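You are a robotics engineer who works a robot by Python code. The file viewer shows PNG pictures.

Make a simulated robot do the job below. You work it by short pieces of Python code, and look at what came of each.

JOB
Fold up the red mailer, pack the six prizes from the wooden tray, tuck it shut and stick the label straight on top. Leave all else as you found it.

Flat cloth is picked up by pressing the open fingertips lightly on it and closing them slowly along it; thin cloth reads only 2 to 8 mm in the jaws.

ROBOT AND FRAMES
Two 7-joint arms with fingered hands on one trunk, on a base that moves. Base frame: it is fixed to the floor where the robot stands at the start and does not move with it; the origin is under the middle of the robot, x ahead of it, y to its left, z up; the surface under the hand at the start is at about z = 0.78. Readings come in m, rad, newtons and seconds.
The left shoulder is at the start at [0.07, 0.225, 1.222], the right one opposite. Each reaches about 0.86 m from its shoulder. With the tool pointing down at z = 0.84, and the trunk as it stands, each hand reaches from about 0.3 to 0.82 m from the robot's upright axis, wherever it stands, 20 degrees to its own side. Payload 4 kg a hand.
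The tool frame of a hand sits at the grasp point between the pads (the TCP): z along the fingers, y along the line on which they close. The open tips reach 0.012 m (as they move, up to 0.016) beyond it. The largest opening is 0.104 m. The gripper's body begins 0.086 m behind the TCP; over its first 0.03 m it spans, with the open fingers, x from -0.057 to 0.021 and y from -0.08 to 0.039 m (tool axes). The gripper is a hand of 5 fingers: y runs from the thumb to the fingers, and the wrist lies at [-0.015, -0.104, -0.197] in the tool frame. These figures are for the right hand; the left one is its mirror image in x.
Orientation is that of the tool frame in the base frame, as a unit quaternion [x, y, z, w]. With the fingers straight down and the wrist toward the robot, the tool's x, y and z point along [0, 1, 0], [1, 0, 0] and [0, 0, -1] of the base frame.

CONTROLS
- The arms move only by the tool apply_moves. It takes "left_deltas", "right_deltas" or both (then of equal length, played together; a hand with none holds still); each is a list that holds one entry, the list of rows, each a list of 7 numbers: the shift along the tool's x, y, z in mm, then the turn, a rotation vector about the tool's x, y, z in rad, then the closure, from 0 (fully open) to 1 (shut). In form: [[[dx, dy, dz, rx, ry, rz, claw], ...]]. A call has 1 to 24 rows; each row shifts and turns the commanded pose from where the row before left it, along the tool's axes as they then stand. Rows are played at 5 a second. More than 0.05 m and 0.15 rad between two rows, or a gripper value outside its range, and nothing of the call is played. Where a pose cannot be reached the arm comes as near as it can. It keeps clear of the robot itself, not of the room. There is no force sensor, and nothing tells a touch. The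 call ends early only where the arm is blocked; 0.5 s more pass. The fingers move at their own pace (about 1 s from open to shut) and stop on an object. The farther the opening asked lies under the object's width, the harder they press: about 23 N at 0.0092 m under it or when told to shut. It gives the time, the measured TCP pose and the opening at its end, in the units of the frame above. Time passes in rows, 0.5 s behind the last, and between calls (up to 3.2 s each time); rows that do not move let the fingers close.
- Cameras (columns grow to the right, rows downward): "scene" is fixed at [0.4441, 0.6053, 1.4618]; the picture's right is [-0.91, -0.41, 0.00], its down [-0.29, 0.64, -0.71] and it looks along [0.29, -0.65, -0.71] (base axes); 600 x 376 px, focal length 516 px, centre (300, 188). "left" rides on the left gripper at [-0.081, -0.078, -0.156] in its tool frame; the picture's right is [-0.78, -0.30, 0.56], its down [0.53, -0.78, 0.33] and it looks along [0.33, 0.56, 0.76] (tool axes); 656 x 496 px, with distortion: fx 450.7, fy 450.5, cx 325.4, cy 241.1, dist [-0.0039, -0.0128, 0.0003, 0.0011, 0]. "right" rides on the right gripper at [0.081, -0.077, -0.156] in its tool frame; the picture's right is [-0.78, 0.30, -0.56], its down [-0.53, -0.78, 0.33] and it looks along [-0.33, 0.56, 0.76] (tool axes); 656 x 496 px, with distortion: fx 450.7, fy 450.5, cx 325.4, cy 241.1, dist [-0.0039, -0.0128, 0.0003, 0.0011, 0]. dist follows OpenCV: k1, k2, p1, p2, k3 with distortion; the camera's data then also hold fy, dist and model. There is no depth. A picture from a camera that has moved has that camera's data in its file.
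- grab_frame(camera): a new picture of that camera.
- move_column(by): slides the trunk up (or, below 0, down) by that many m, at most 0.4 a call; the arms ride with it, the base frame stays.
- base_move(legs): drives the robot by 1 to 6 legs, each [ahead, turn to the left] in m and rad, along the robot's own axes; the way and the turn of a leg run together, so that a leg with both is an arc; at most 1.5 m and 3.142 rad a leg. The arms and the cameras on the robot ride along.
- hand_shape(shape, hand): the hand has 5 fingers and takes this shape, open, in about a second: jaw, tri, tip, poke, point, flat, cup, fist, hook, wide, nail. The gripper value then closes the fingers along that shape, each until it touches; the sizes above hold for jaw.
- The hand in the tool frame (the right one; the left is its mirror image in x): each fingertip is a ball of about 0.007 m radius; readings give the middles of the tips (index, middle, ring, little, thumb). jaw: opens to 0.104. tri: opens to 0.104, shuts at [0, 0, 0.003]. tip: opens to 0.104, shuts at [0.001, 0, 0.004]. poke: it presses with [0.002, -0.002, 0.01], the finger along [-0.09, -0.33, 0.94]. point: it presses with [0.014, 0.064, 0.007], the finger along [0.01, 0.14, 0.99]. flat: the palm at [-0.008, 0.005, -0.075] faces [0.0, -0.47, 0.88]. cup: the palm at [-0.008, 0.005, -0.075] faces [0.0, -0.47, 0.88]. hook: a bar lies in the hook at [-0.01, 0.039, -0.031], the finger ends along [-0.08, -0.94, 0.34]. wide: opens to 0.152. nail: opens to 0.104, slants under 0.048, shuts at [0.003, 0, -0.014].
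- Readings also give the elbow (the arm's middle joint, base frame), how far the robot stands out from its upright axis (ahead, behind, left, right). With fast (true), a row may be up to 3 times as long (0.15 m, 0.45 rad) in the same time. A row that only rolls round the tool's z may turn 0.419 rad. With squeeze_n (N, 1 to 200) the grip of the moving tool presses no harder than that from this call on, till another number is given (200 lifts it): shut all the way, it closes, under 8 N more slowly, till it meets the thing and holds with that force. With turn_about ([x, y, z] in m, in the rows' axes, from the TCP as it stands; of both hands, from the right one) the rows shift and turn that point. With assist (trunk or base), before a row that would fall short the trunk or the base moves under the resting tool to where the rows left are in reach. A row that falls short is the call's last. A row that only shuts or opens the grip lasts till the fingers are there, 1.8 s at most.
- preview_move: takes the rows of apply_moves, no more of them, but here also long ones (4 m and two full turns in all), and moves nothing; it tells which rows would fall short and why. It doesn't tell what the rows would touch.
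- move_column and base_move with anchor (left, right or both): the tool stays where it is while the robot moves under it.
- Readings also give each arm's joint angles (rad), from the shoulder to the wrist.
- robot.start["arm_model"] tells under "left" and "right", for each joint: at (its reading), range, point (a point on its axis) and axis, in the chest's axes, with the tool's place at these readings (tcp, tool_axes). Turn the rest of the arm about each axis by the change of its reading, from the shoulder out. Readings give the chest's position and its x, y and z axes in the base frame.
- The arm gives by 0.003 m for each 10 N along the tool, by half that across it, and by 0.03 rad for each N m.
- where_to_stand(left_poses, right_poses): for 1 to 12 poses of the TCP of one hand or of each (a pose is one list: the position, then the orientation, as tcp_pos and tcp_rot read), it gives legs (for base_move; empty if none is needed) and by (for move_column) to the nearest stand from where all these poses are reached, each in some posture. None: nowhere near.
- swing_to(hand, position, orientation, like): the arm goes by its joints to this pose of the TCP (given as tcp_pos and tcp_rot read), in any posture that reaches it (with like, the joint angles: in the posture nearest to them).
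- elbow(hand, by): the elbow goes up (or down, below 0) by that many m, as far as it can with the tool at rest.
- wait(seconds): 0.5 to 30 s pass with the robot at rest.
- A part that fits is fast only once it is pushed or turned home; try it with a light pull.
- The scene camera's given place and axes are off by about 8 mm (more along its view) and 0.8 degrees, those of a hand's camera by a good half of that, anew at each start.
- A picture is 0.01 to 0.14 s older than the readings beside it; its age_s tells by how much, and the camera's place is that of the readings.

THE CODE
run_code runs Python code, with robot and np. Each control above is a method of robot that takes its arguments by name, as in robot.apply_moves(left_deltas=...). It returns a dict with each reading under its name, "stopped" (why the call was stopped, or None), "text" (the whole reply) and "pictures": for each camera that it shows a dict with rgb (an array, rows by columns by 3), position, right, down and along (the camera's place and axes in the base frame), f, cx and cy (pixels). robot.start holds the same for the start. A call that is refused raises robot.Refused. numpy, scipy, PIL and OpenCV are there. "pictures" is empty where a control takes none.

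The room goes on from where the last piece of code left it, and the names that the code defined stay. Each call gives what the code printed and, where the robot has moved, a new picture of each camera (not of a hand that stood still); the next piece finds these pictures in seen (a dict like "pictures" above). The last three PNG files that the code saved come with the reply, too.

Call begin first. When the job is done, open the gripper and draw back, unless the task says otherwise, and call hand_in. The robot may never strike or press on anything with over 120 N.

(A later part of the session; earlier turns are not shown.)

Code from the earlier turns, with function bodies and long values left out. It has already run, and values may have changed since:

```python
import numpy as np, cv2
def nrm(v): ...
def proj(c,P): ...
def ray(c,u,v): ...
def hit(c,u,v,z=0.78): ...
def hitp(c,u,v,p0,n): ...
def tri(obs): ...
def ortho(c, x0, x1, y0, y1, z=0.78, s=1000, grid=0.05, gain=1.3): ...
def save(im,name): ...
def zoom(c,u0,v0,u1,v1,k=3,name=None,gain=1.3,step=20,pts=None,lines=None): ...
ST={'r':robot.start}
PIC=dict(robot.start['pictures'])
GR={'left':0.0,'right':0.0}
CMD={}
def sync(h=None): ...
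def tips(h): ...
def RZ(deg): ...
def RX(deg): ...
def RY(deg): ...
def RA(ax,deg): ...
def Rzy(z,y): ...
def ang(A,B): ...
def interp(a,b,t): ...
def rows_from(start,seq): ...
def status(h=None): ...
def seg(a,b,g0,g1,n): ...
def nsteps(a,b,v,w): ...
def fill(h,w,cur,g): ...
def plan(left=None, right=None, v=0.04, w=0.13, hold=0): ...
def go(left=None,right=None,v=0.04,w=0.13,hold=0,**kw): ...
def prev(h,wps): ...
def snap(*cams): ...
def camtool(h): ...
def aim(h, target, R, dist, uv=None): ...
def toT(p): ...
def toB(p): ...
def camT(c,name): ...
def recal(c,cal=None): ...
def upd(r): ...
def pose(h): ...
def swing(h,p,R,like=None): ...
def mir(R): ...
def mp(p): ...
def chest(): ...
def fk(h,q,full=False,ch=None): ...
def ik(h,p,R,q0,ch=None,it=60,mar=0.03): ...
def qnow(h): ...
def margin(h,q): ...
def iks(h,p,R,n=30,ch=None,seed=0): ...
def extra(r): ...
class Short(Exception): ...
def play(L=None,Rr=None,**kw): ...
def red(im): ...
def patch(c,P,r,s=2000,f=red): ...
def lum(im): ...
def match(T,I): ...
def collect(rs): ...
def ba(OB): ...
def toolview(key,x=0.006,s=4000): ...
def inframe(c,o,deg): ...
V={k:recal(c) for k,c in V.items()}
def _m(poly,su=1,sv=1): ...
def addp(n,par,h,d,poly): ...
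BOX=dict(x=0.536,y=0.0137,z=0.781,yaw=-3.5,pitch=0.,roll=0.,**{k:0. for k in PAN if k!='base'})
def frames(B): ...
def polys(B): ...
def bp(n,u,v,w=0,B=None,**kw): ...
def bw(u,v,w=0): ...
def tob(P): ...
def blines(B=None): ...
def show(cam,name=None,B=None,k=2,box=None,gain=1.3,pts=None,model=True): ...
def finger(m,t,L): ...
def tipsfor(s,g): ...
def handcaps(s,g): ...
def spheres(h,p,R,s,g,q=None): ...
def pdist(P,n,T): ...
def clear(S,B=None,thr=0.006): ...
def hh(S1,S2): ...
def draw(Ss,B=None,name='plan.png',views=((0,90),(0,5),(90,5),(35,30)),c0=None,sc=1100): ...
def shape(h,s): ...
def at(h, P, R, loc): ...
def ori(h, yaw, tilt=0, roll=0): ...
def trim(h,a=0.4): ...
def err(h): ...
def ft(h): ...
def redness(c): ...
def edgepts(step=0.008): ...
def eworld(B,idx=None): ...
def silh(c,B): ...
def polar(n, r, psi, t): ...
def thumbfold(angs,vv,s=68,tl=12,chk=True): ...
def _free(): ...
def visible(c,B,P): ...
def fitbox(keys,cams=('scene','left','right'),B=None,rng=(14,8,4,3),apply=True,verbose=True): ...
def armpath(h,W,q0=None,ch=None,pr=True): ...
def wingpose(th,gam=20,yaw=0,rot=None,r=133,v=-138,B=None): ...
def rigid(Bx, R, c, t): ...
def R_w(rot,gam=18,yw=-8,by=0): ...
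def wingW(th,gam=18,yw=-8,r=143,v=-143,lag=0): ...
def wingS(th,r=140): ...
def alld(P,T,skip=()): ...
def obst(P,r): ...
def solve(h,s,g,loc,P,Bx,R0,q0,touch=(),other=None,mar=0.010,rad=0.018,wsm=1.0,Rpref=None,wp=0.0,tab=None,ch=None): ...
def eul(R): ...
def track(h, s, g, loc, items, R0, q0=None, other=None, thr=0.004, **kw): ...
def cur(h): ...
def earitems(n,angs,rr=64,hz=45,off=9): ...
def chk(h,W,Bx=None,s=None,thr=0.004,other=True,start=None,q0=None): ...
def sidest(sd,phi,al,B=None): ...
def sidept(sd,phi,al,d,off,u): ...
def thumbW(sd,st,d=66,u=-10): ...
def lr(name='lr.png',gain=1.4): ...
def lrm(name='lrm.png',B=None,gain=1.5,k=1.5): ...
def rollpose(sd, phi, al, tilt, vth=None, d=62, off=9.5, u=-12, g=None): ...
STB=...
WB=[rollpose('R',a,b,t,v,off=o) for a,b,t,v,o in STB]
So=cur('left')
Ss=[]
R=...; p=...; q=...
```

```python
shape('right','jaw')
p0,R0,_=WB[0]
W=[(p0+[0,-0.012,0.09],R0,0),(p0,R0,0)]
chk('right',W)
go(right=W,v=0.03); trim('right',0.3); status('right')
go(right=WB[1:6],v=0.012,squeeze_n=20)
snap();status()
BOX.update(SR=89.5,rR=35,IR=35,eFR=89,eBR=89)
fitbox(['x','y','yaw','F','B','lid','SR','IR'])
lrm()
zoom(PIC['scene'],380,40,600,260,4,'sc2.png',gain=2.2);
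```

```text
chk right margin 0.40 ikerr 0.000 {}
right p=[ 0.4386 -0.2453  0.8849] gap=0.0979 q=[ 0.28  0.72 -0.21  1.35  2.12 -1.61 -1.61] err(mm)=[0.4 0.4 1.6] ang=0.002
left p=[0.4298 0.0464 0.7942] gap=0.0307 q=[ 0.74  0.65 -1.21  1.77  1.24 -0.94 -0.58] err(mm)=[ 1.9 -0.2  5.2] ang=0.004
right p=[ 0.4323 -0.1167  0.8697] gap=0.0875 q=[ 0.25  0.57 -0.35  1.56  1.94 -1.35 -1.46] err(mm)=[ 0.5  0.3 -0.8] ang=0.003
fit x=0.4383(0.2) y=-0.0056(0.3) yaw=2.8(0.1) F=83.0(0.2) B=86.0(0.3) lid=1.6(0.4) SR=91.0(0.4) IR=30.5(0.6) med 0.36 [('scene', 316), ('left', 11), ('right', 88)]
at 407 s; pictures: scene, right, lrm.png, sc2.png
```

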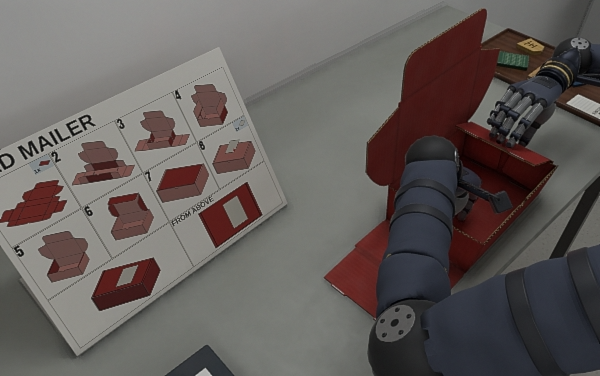

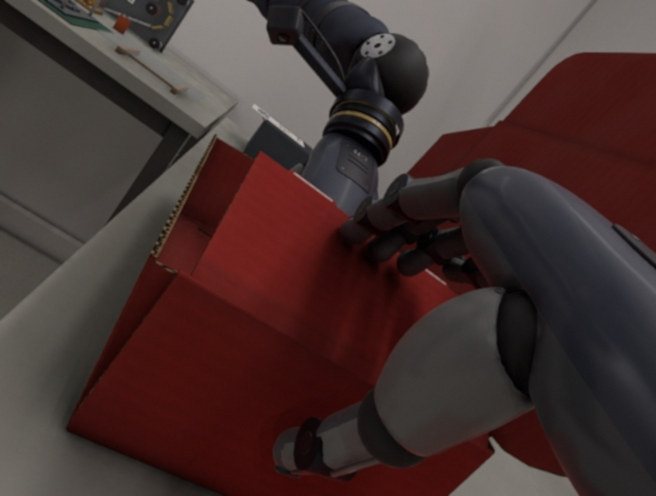

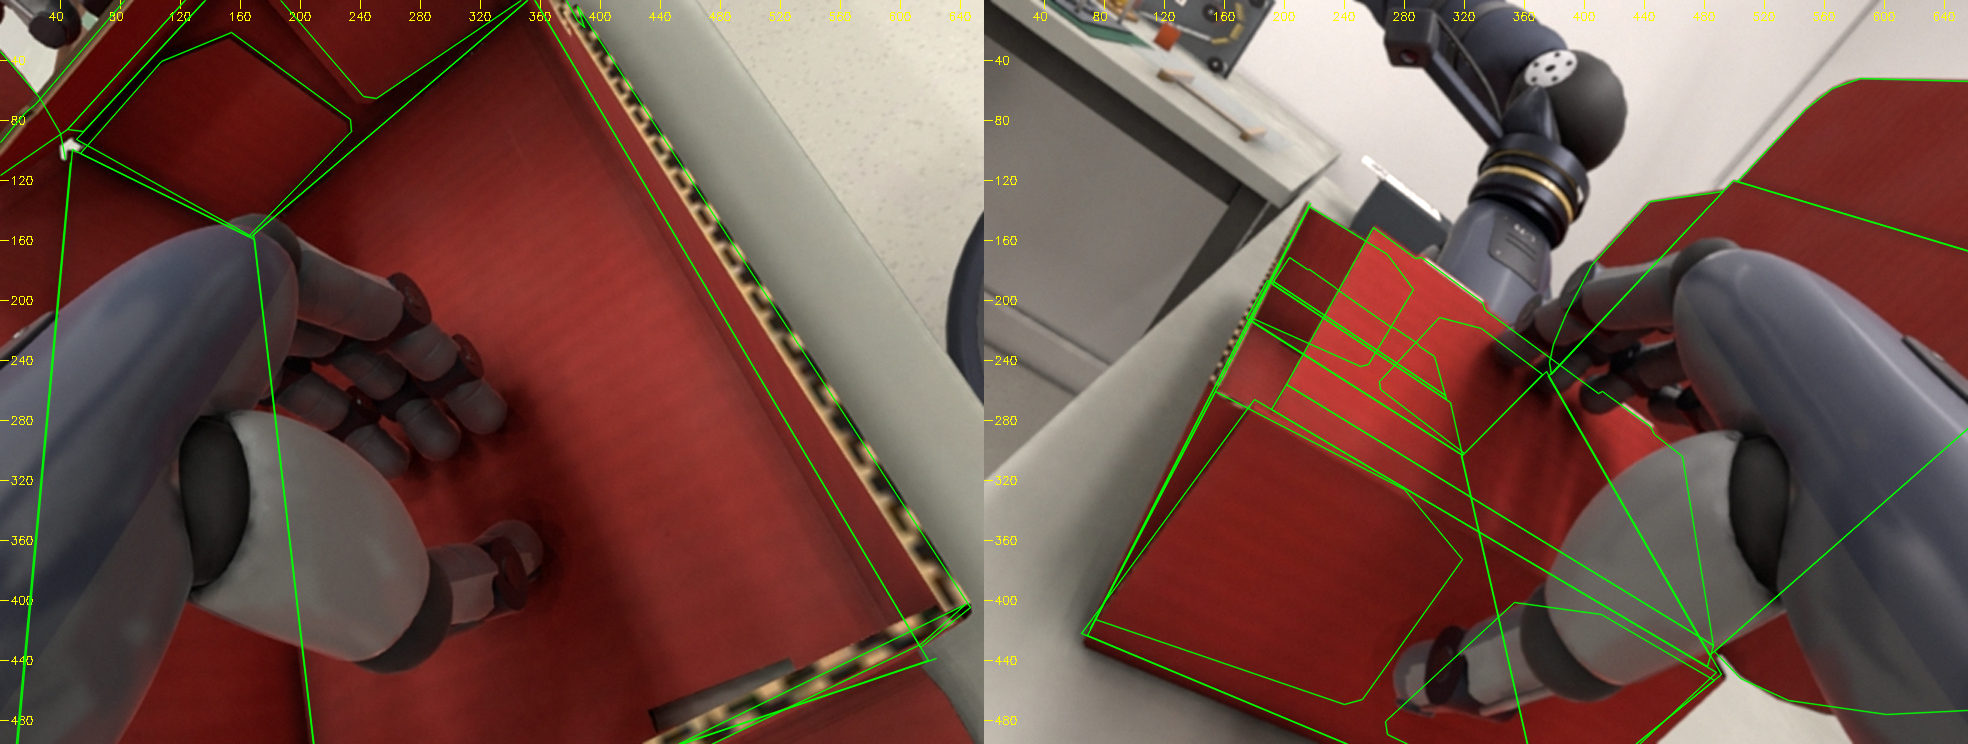

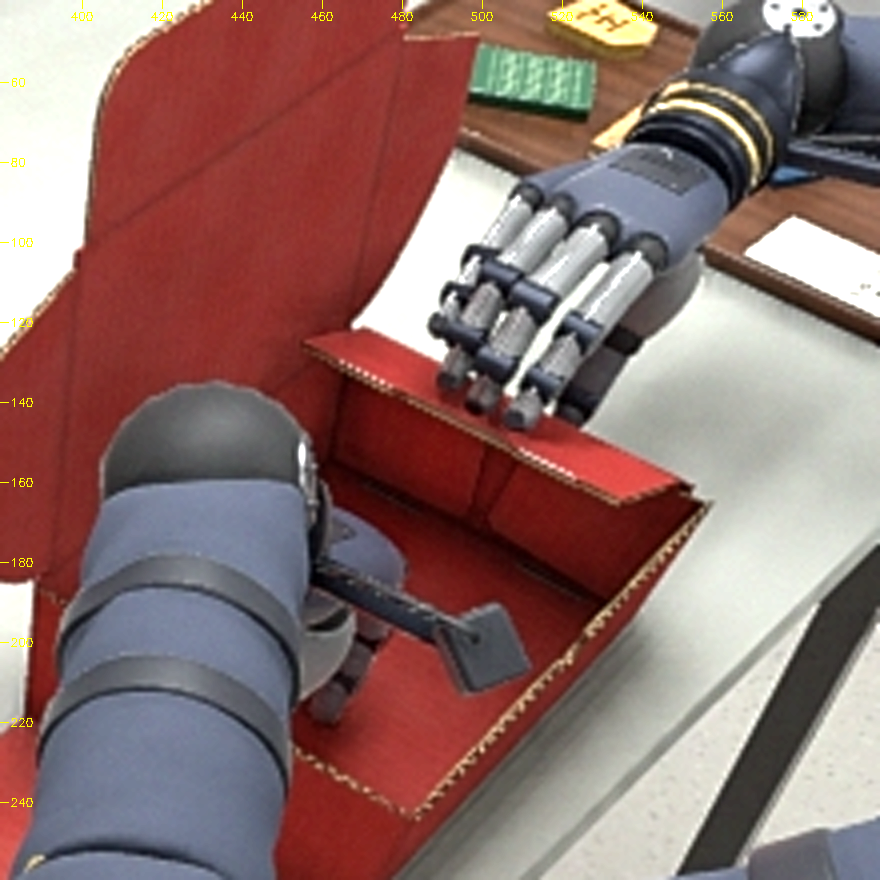

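```python
BOX['y']=-0.0062
WB=[rollpose('R',a,b,t,v,off=o) for a,b,t,v,o in STB]
go(right=WB[6:8],v=0.010); print(err('right'),err('left'),ST['r']['right_finger_gap'],GR['right'])
go(right=WB[8:10],v=0.010)
snap();status();print(ft('right'))
BOX.update(SR=90,rR=67,IR=67)
fitbox(['x','y','yaw','F','B','lid','SR','IR'])
lrm()
zoom(PIC['scene'],380,40,600,260,4,'sc2.png',gain=2.2);
```

```text
[0.4 0.1 1.1] [ 1.8 -0.1  5.3] 0.0695 0.2898700493512823
left p=[0.4296 0.0463 0.7943] gap=0.0308 q=[ 0.74  0.65 -1.21  1.77  1.24 -0.94 -0.58] err(mm)=[ 1.7 -0.3  5.3] ang=0.005
right p=[ 0.4323 -0.1099  0.8267] gap=0.0469 q=[ 0.41  0.61 -0.62  1.74  1.42 -1.29 -1.06] err(mm)=[ 1.  -0.9 -0.5] ang=0.006
[[  6.1  31.2   3.6]
 [-11.   32.    4.8]
 [-27.7  28.7   0.5]
 [-41.7  28.6 -13.2]
 [  0.4 -31.1   3.1]]
fit x=0.4397(0.1) y=-0.007(0.1) yaw=2.9(0.0) F=83.9(0.1) B=85.8(0.3) lid=2.4(0.4) SR=90.1(0.2) IR=66.9(0.2) med 0.6 [('scene', 290), ('left', 12), ('right', 152)]
at 410 s; pictures: scene, right, lrm.png, sc2.png
```

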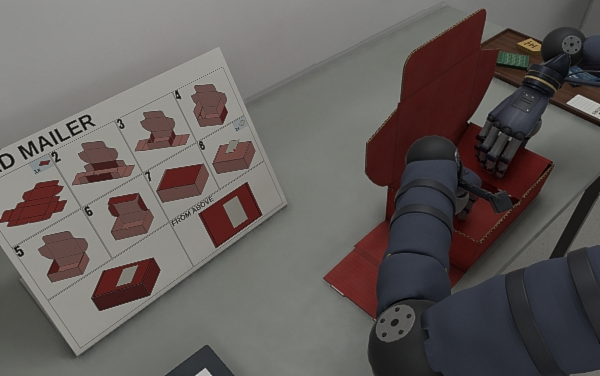

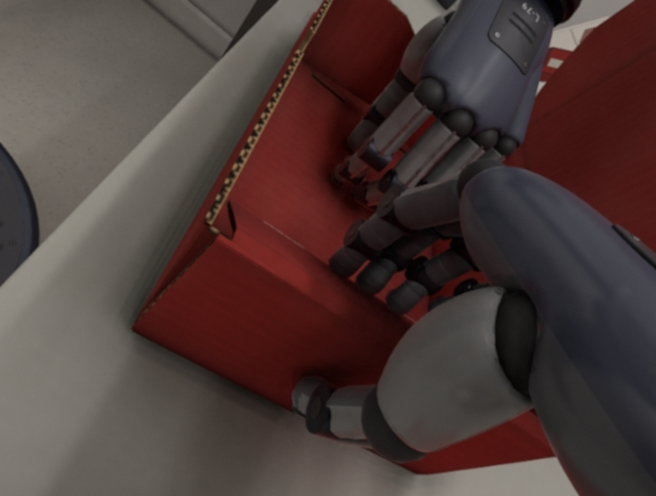

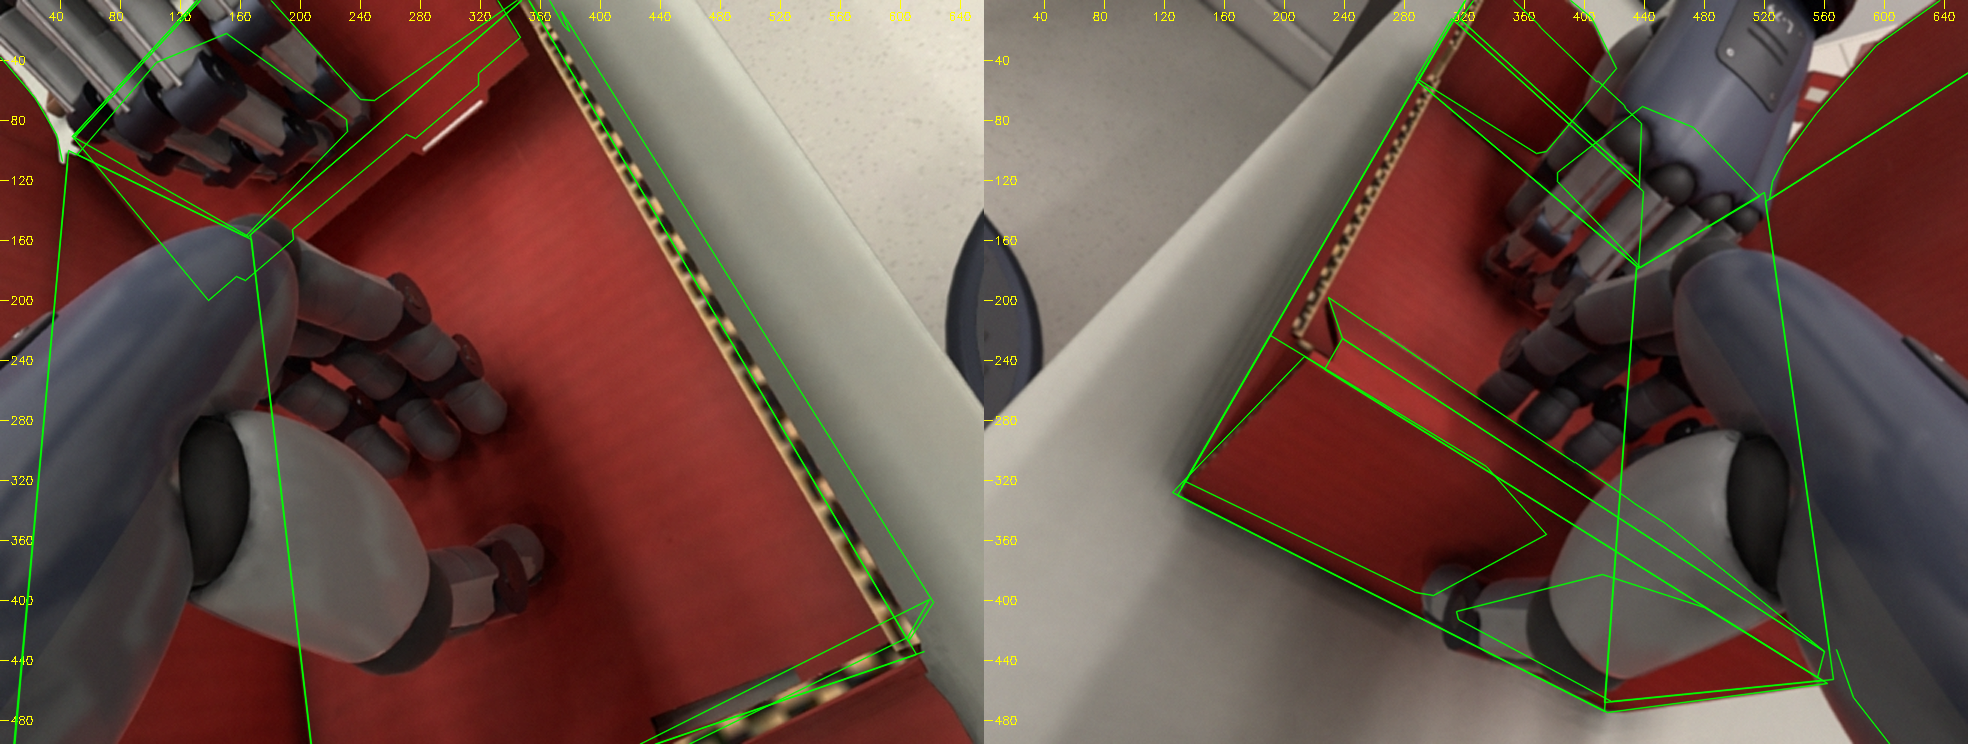

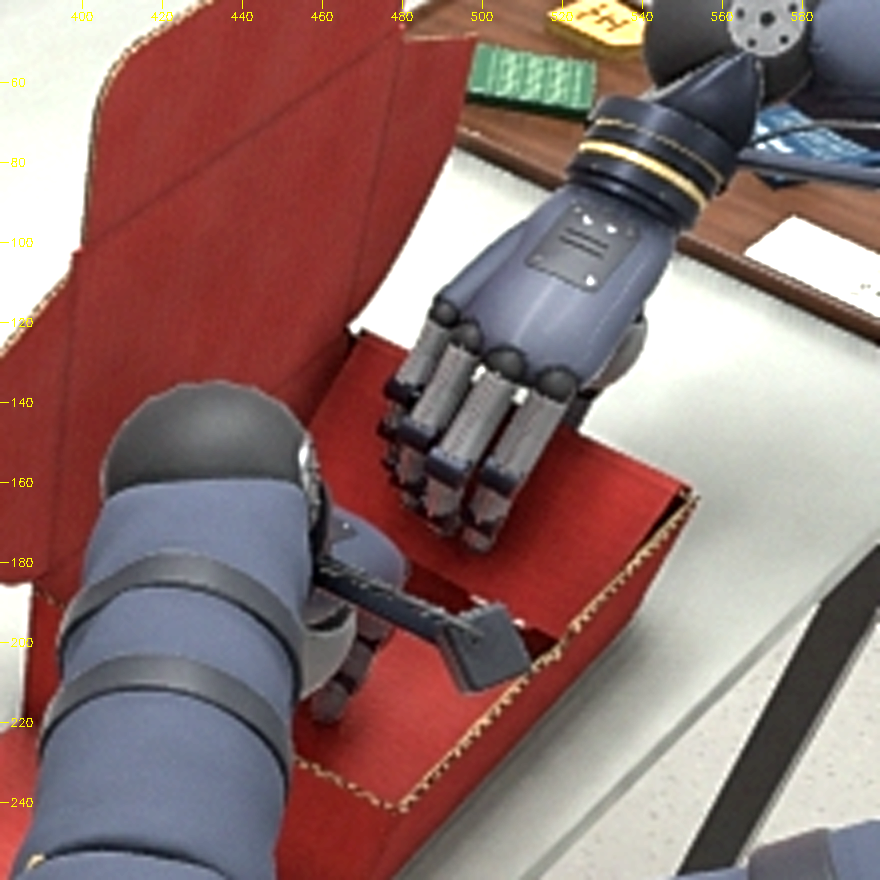

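```python
BOX.update(F=89,B=88,lid=0,x=0.439)
go(right=WB[10:12],v=0.006); print(err('right'),err('left'),ST['r']['right_finger_gap'],GR['right'])
snap('left');a=PIC['left']
go(right=[WB[12]],v=0.004,hold=2); print(err('right'),err('left'),ST['r']['right_finger_gap'],GR['right'])
snap();status();print(ft('right'))
BOX.update(SR=90,rR=89,IR=89)
fitbox(['x','y','yaw','F','B','lid'])
lrm()
save(np.hstack([zoom(a,130,0,400,200,3,gain=2.2),zoom(PIC['left'],130,0,400,200,3,gain=2.2)]),'tab.png')
zoom(PIC['scene'],380,40,600,260,4,'sc2.png',gain=2.2);
```

```text
[ 0.  -0.   0.8] [ 1.7 -0.3  5.3] 0.0335 0.7339467630001777
[0.1 4.  4.1] [1.6 0.2 5.4] 0.0257 0.8638758123237381
left p=[0.4295 0.0468 0.7944] gap=0.0307 q=[ 0.74  0.65 -1.21  1.77  1.24 -0.94 -0.58] err(mm)=[1.6 0.2 5.4] ang=0.006
right p=[ 0.4323 -0.1235  0.8096] gap=0.0257 q=[ 0.44  0.62 -0.69  1.75  1.3  -1.32 -1.  ] err(mm)=[0.1 4.  4.1] ang=0.015
[[  5.9  20.4   4.5]
 [-10.3  21.1   3.6]
 [-28.2  20.9   0.7]
 [-42.4  18.4 -11.9]
 [ -0.4 -15.8   2.3]]
fit x=0.439(0.1) y=-0.0074(0.1) yaw=2.9(0.0) F=87.0(0.2) B=86.4(0.3) lid=1.2(0.5) med 0.43 [('scene', 295), ('left', 5), ('right', 92)]
at 413 s; pictures: scene, right, lrm.png, tab.png, sc2.png
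```

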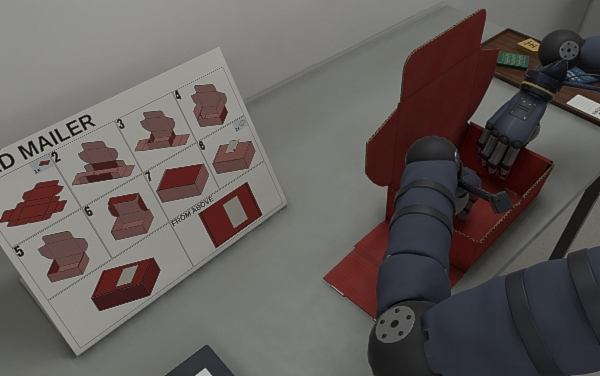

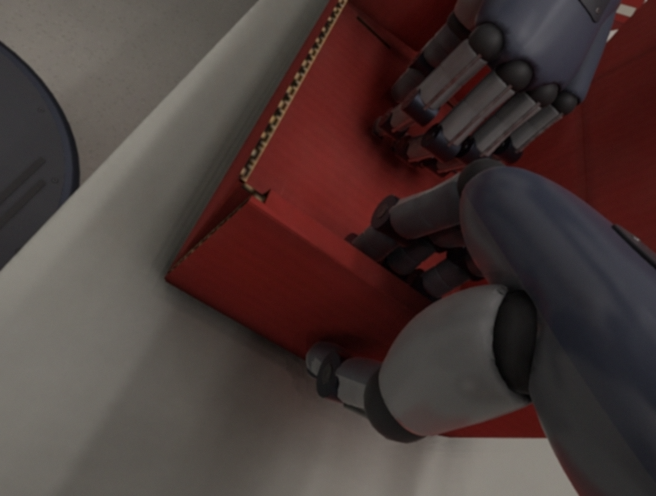

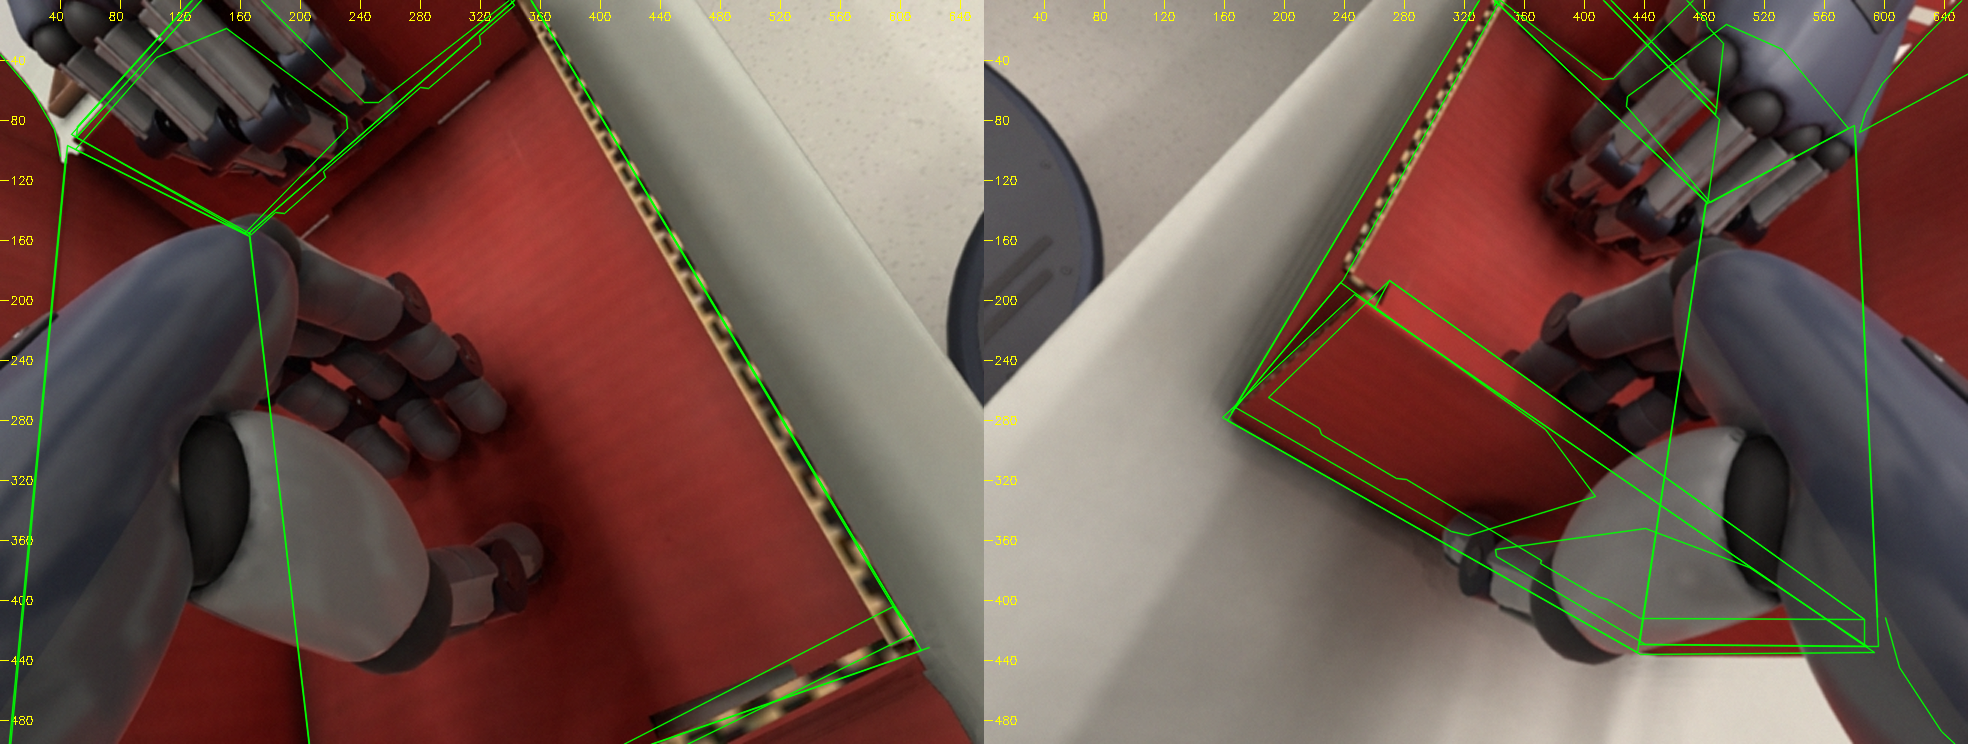

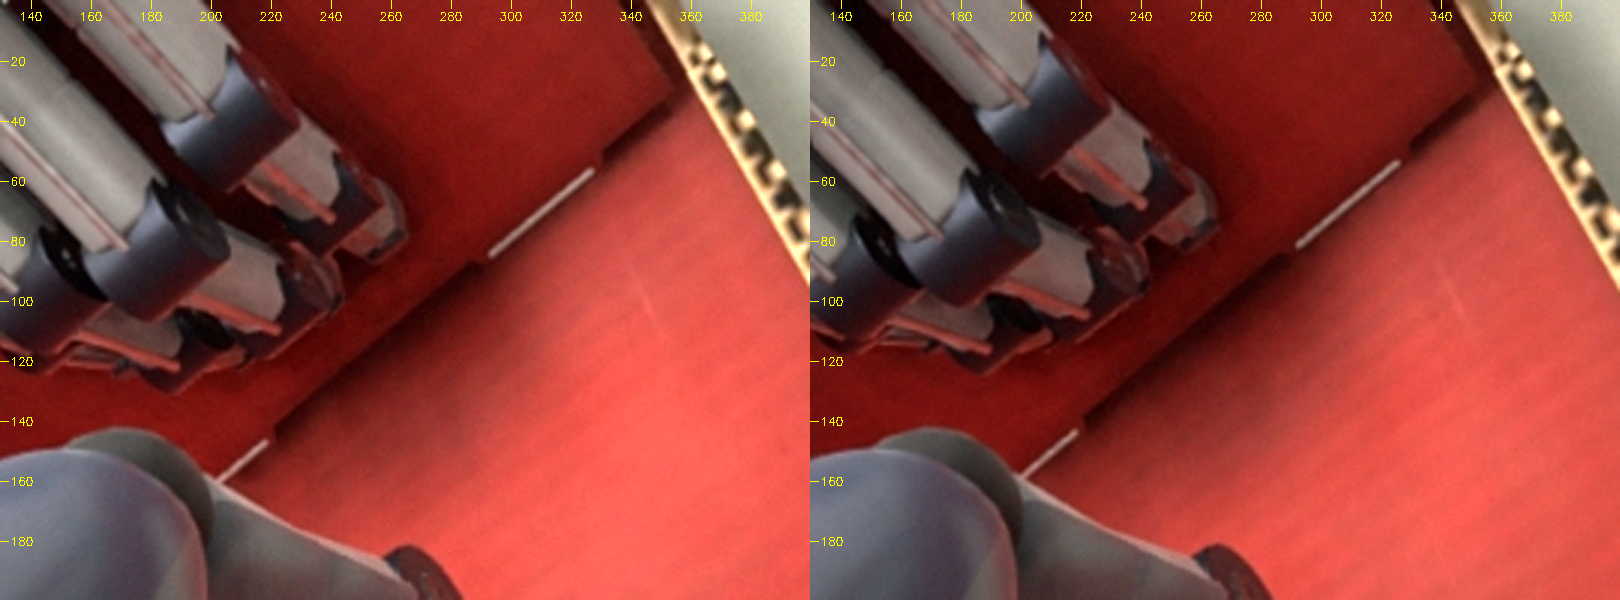

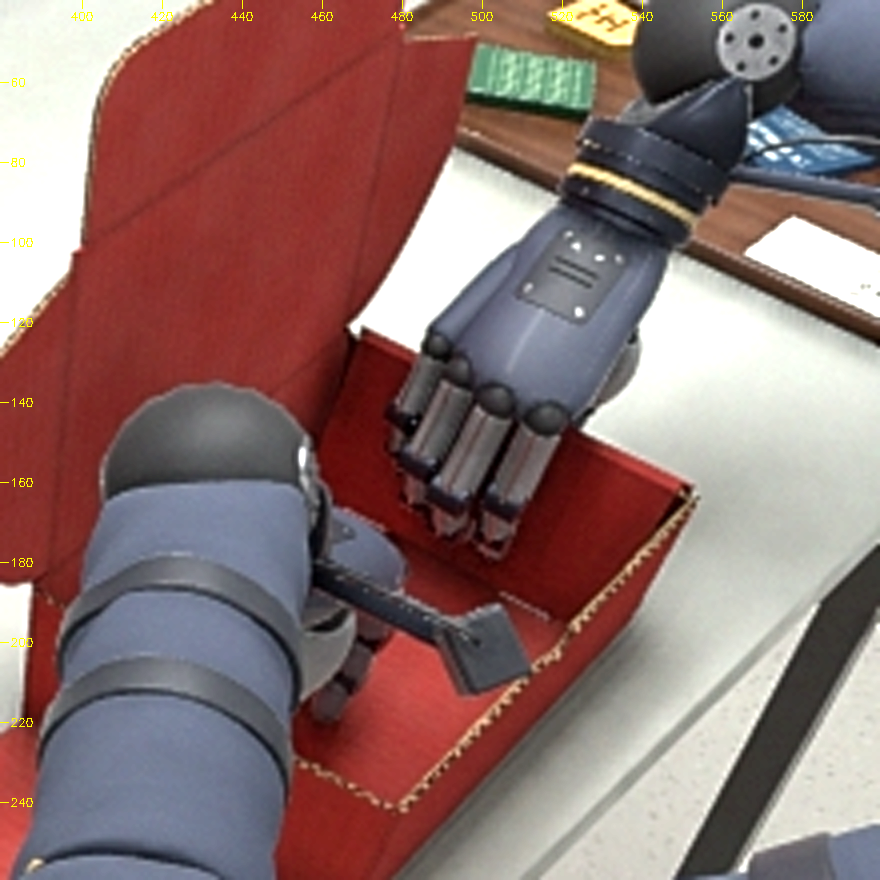

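```python
c=PIC['left']
for uv in [(293,82),(326,53),(219,143),(202,157)]:
    print(np.round(tob(hit(c,*uv,0.7835)),1))
print(np.round(tob(pose('right')[0]),1), np.round(tob(CMD['right'][0]),1))
p,R=pose('right');print([np.round(tob(p+R@t/1000),1) for t in ft('right')])
zoom(PIC['right'],140,130,400,380,4,'z.png',gain=2.2);
```

```text
[-29.7 -91.7   2.5]
[-54.5 -92.8   2.5]
[ 31.6 -92.2   2.5]
[ 47.2 -92.4   2.5]
[ -12.6 -115.6   28.6] [ -12.9 -119.6   24.5]
[array([-18.4, -95.1,  24.3]), array([ -2.2, -94.5,  25.3]), array([ 15.7, -94.9,  28.3]), array([ 29.8, -97.6,  41. ]), array([ -12.3, -131.4,   26.1])]
at 413 s; pictures: z.png
```

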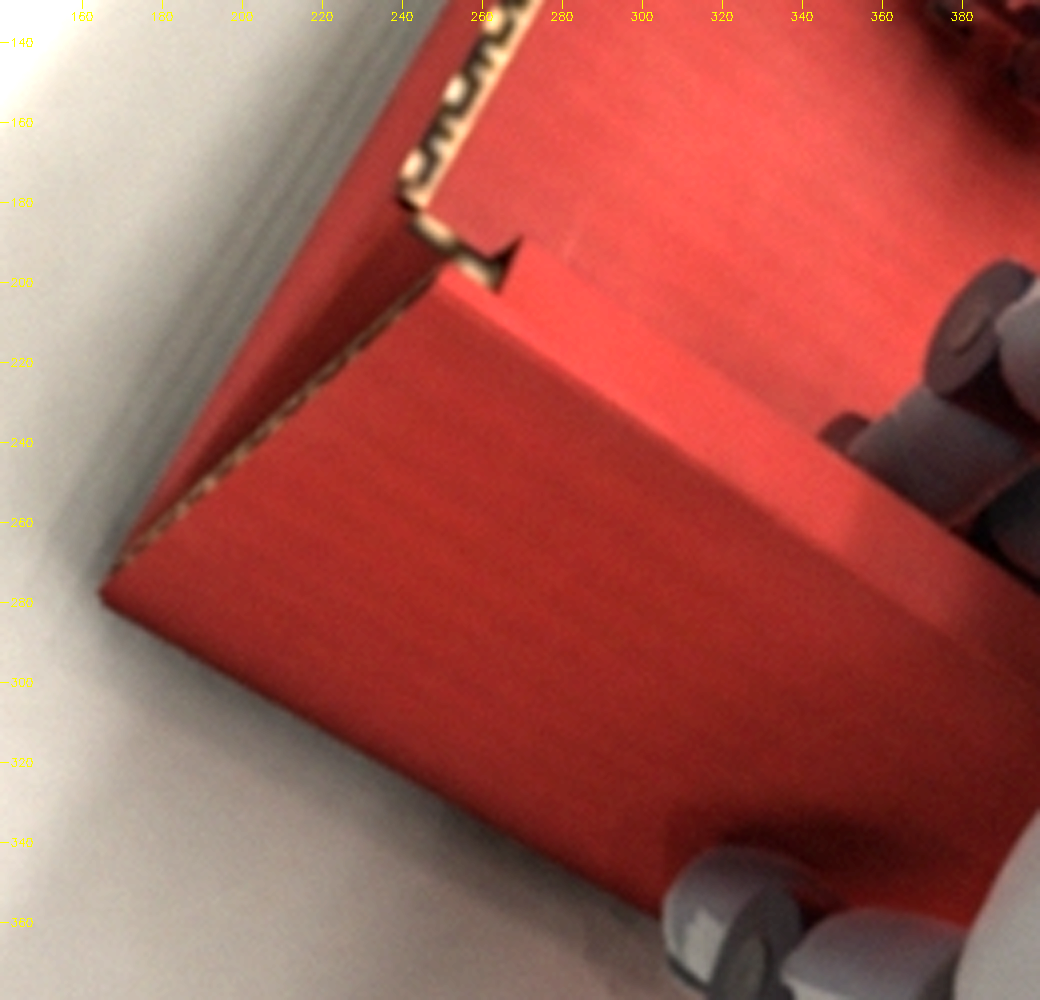

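```python
p,R=CMD['right']
for dz in (0.004,0.007,0.010):
    go(right=[(p+[0,0,dz],R,0.92)],v=0.002,hold=1,squeeze_n=30); print(dz,err('right'),err('left'),ST['r']['right_finger_gap'],np.round(ft('right')[:,1]))
snap('left','right')
save(np.hstack([zoom(PIC['left'],130,0,400,200,3,gain=2.2),zoom(PIC['right'],140,130,410,330,3,gain=2.2)]),'tab.png')
```

```text
0.004 [-0.1  2.4  1.6] [ 1.7 -0.3  5.4] 0.0248 [ 20.  21.  20.  18. -14.]
0.007 [0.1 1.  0.4] [0.6 0.3 6.9] 0.0183 [ 15.  16.  16.  14. -12.]
0.01 [-1.  -0.3 -1. ] [ 2.7 -1.6  7.3] 0.0147 [ 13.  14.  14.  13. -12.]
at 417 s; pictures: scene, right, tab.png
```

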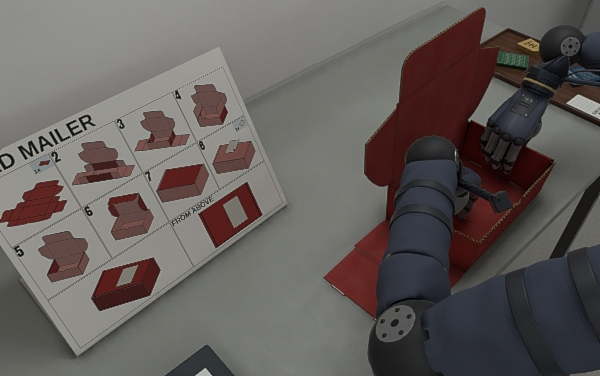

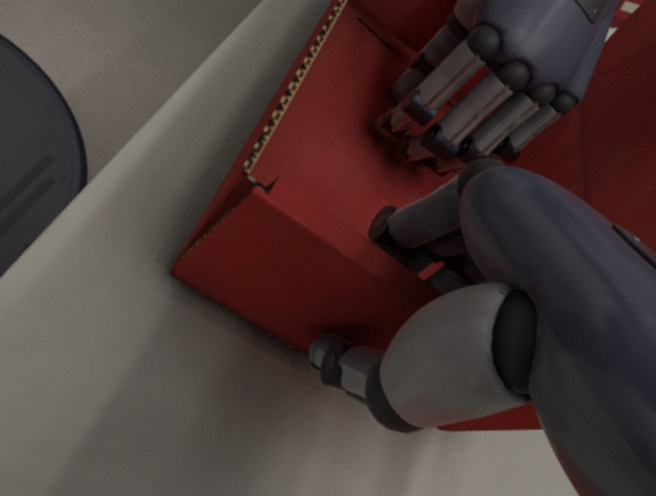

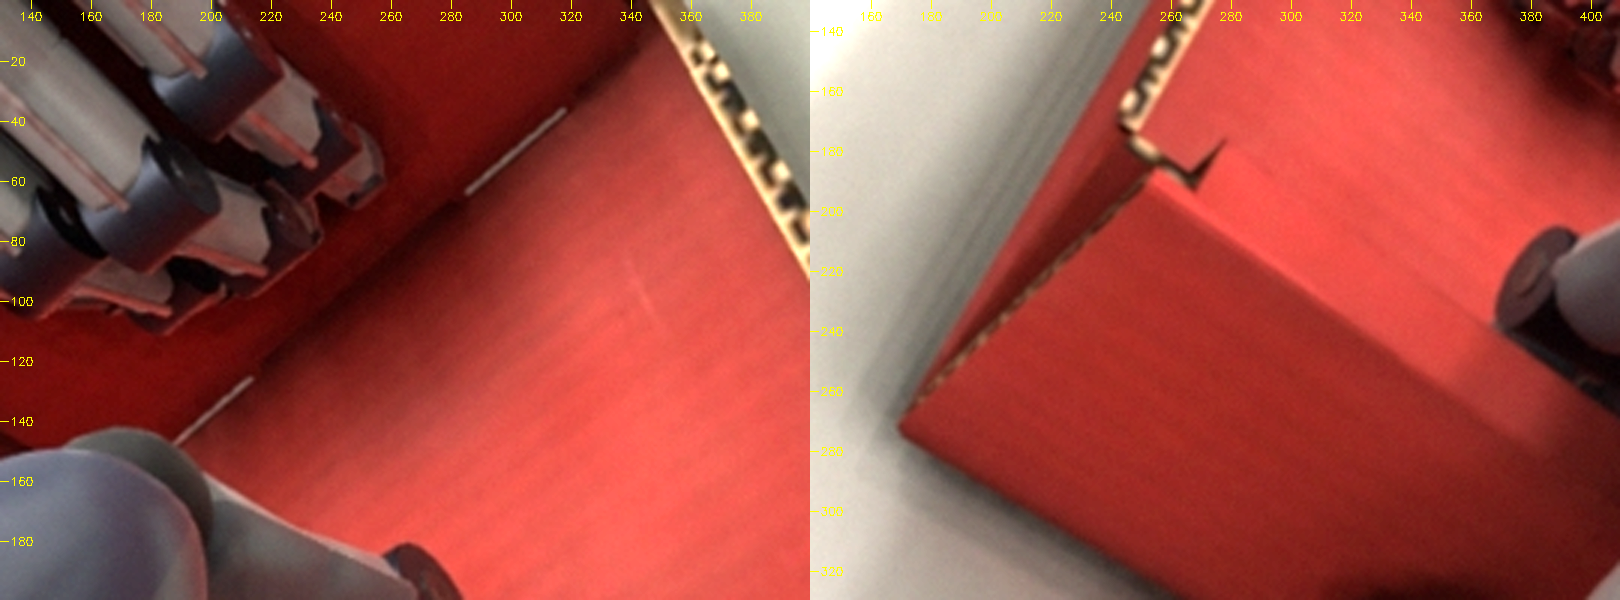

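```python
p,R=CMD['right']
go(right=[(p,R,1.0)],hold=4); print(err('right'),err('left'),ST['r']['right_finger_gap'],np.round(ft('right')[:,1]))
snap('left');a=PIC['left']
go(right=[(p+[0,-0.001,0.002],R,1.0)],hold=3); print(err('right'),err('left'),ST['r']['right_finger_gap'],np.round(ft('right')[:,1]))
snap('left','right')
save(np.hstack([zoom(a,130,0,400,200,3,gain=2.2),zoom(PIC['left'],130,0,400,200,3,gain=2.2)]),'tab.png')
```

```text
[-0.7 -0.7 -1. ] [ 2.9 -1.2  7.3] 0.0108 [ 9. 10. 12. 11. -9.]
[ 0.8  1.5 -0.4] [ 2.9 -1.2  7.7] 0.0102 [ 9. 11. 12. 11. -9.]
at 420 s; pictures: scene, right, tab.png
```

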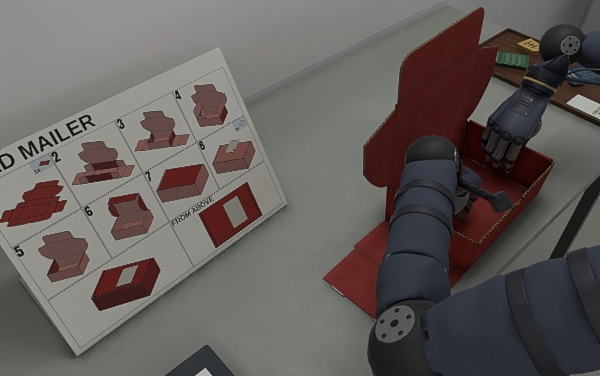

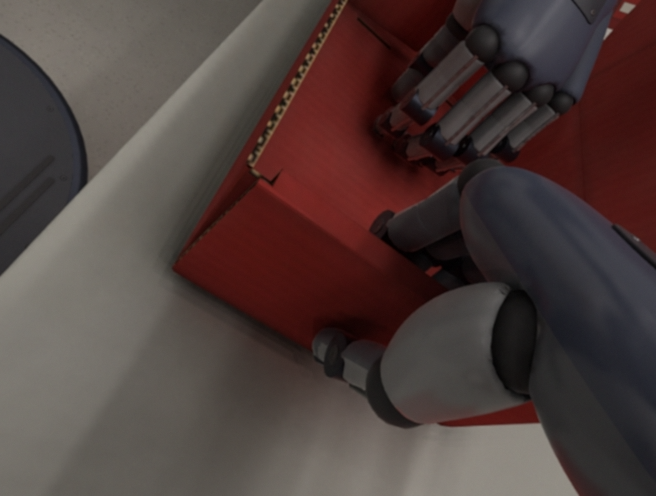

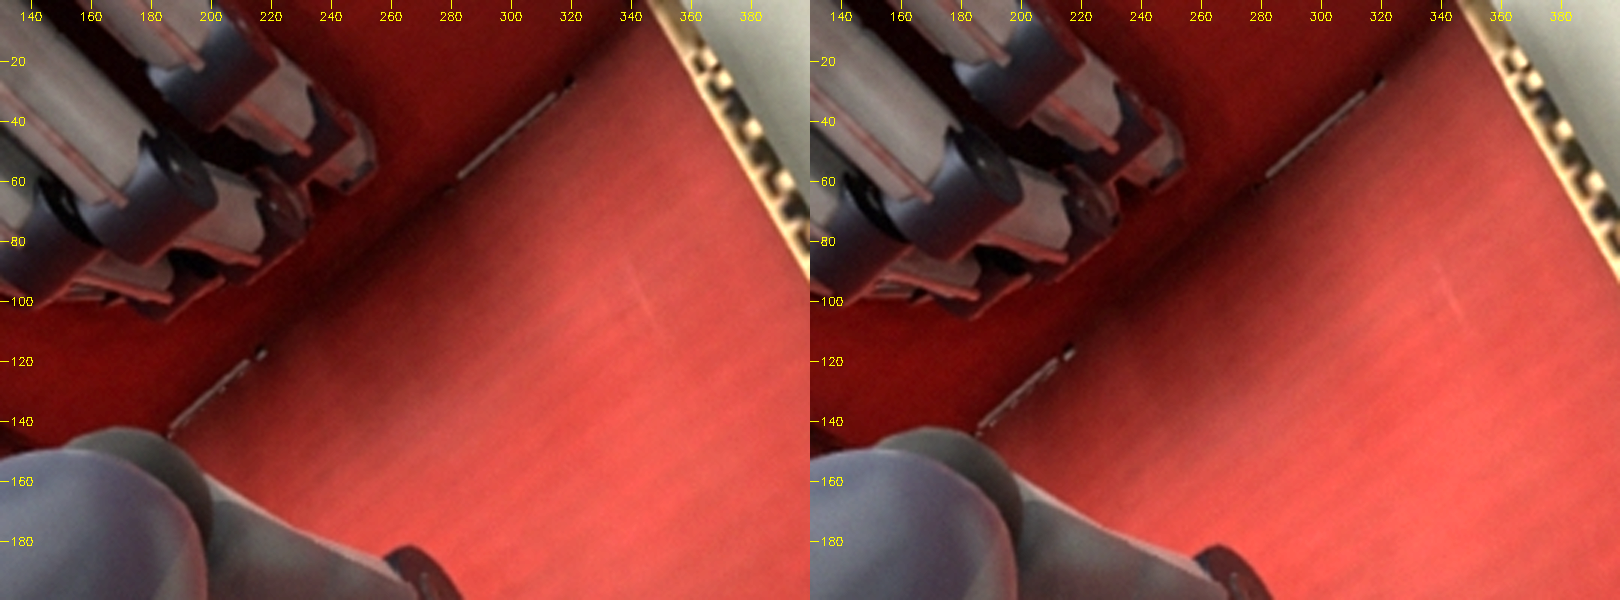

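```python
p,R=CMD['right']
for dz in (-0.004,-0.007,-0.010):
    go(right=[(p+[0,0.0005,dz],R,1.0)],v=0.002,hold=1); print(dz,err('right'),err('left'),ST['r']['right_finger_gap'])
snap('left');a=PIC['left']
go(right=[(p+[0,0.001,-0.007],R,0.75)],hold=2); print(err('right'),err('left'),ST['r']['right_finger_gap'])
snap('left','right')
save(np.hstack([zoom(a,130,0,400,200,3,gain=2.2),zoom(PIC['left'],130,0,400,200,3,gain=2.2)]),'tab.png')
```

```text
-0.004 [ 0.1 -0.4  0.2] [ 1.1 -0.5  6.1] 0.0094
-0.007 [-0.6 -0.2 -0.4] [ 1.  -0.4  5.6] 0.0086
-0.01 [-0.5 -0.1  2.3] [ 1.  -0.3  5.6] 0.0086
[ 0.1  0.2 -0.2] [ 0.8 -0.   5.9] 0.0248
at 425 s; pictures: scene, right, tab.png
```

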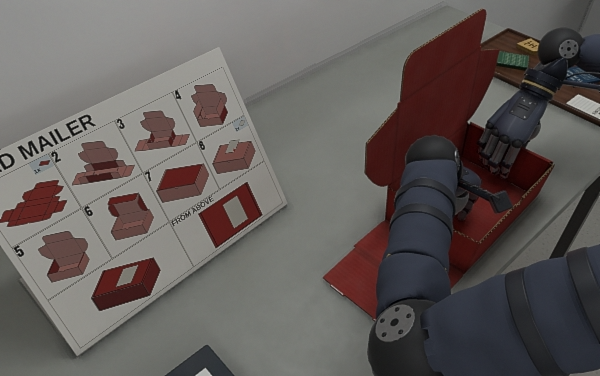

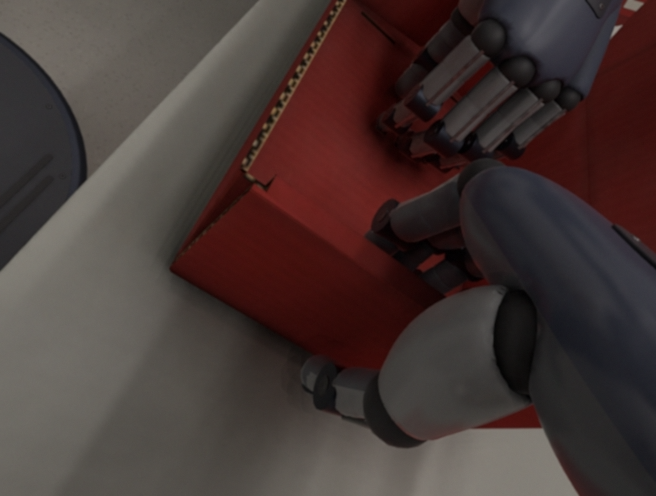

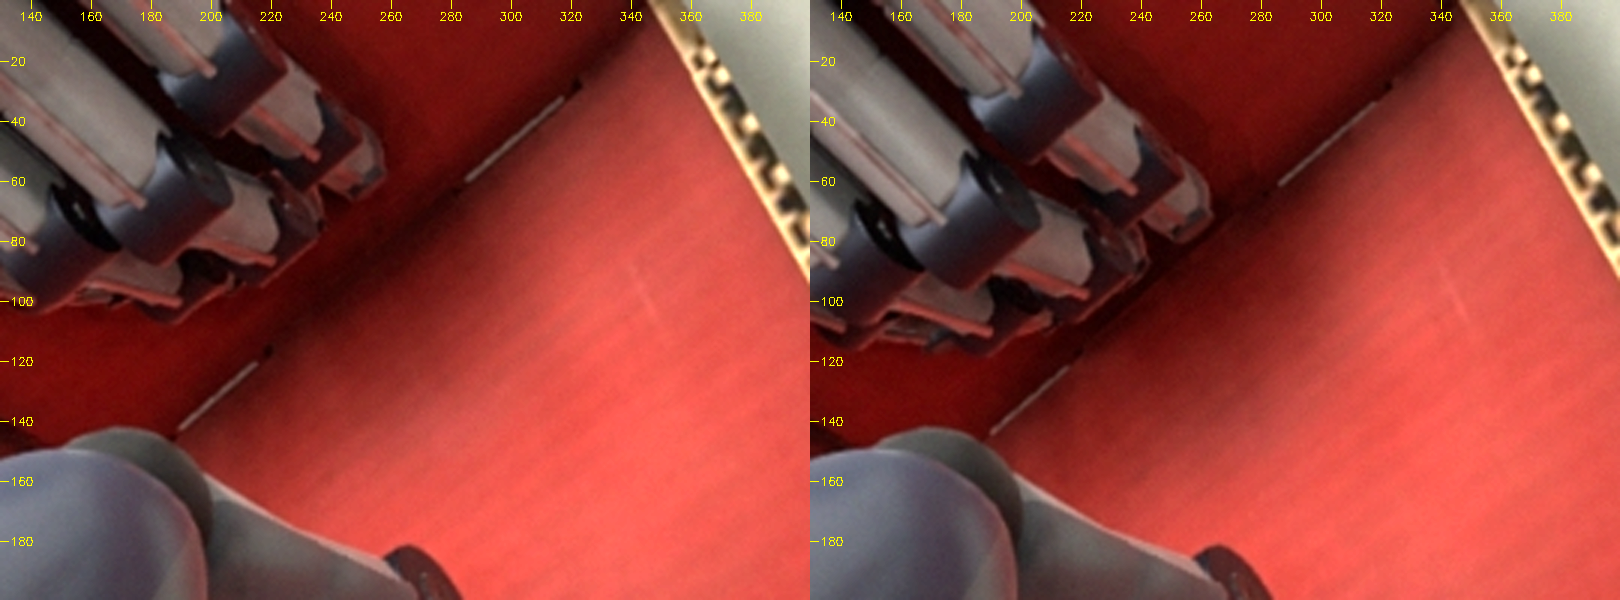

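```python
BOX.update(SR=90,rR=89,IR=91,eFR=90,eBR=90,F=89,B=88,lid=0)
p,R=CMD['right'];pl,Rl=CMD['left']
go(right=[(p+[0,0,0.02],R,0.65),(p+[0,0,0.13],R,0.65)],v=0.025)
go(left=[(pl+[0,0,0.03],Rl),(pl+[-0.005,0.0,0.13],Rl),(pl+[-0.02,0.12,0.16],Rl)],v=0.03)
trim('left',0.3);trim('right',0.3)
snap();status()
fitbox(['x','y','yaw','F','B','lid','eFL','eBL'])
lrm()
save(np.hstack([V['a_l']['rgb'],V['c_l']['rgb']]),'old.png')
```

```text
left p=[0.4079 0.1664 0.9505] gap=0.0322 q=[ 0.85  1.08 -0.98  2.1   1.63 -1.14 -0.64] err(mm)=[ 0.  -0.1  1. ] ang=0.001
right p=[ 0.4328 -0.1265  0.9412] gap=0.0359 q=[ 0.64  0.66 -0.61  1.94  1.43 -1.54 -0.74] err(mm)=[0.4 0.7 0.5] ang=0.003
fit x=0.4395(0.2) y=-0.0053(0.1) yaw=2.7(0.0) F=87.2(0.1) B=87.6(0.2) lid=-0.1(0.4) eFL=81.7(0.4) eBL=86.0(0.5) med 0.71 [('scene', 253), ('left', 132), ('right', 213)]
at 429 s; pictures: scene, right, left, lrm.png, old.png
```

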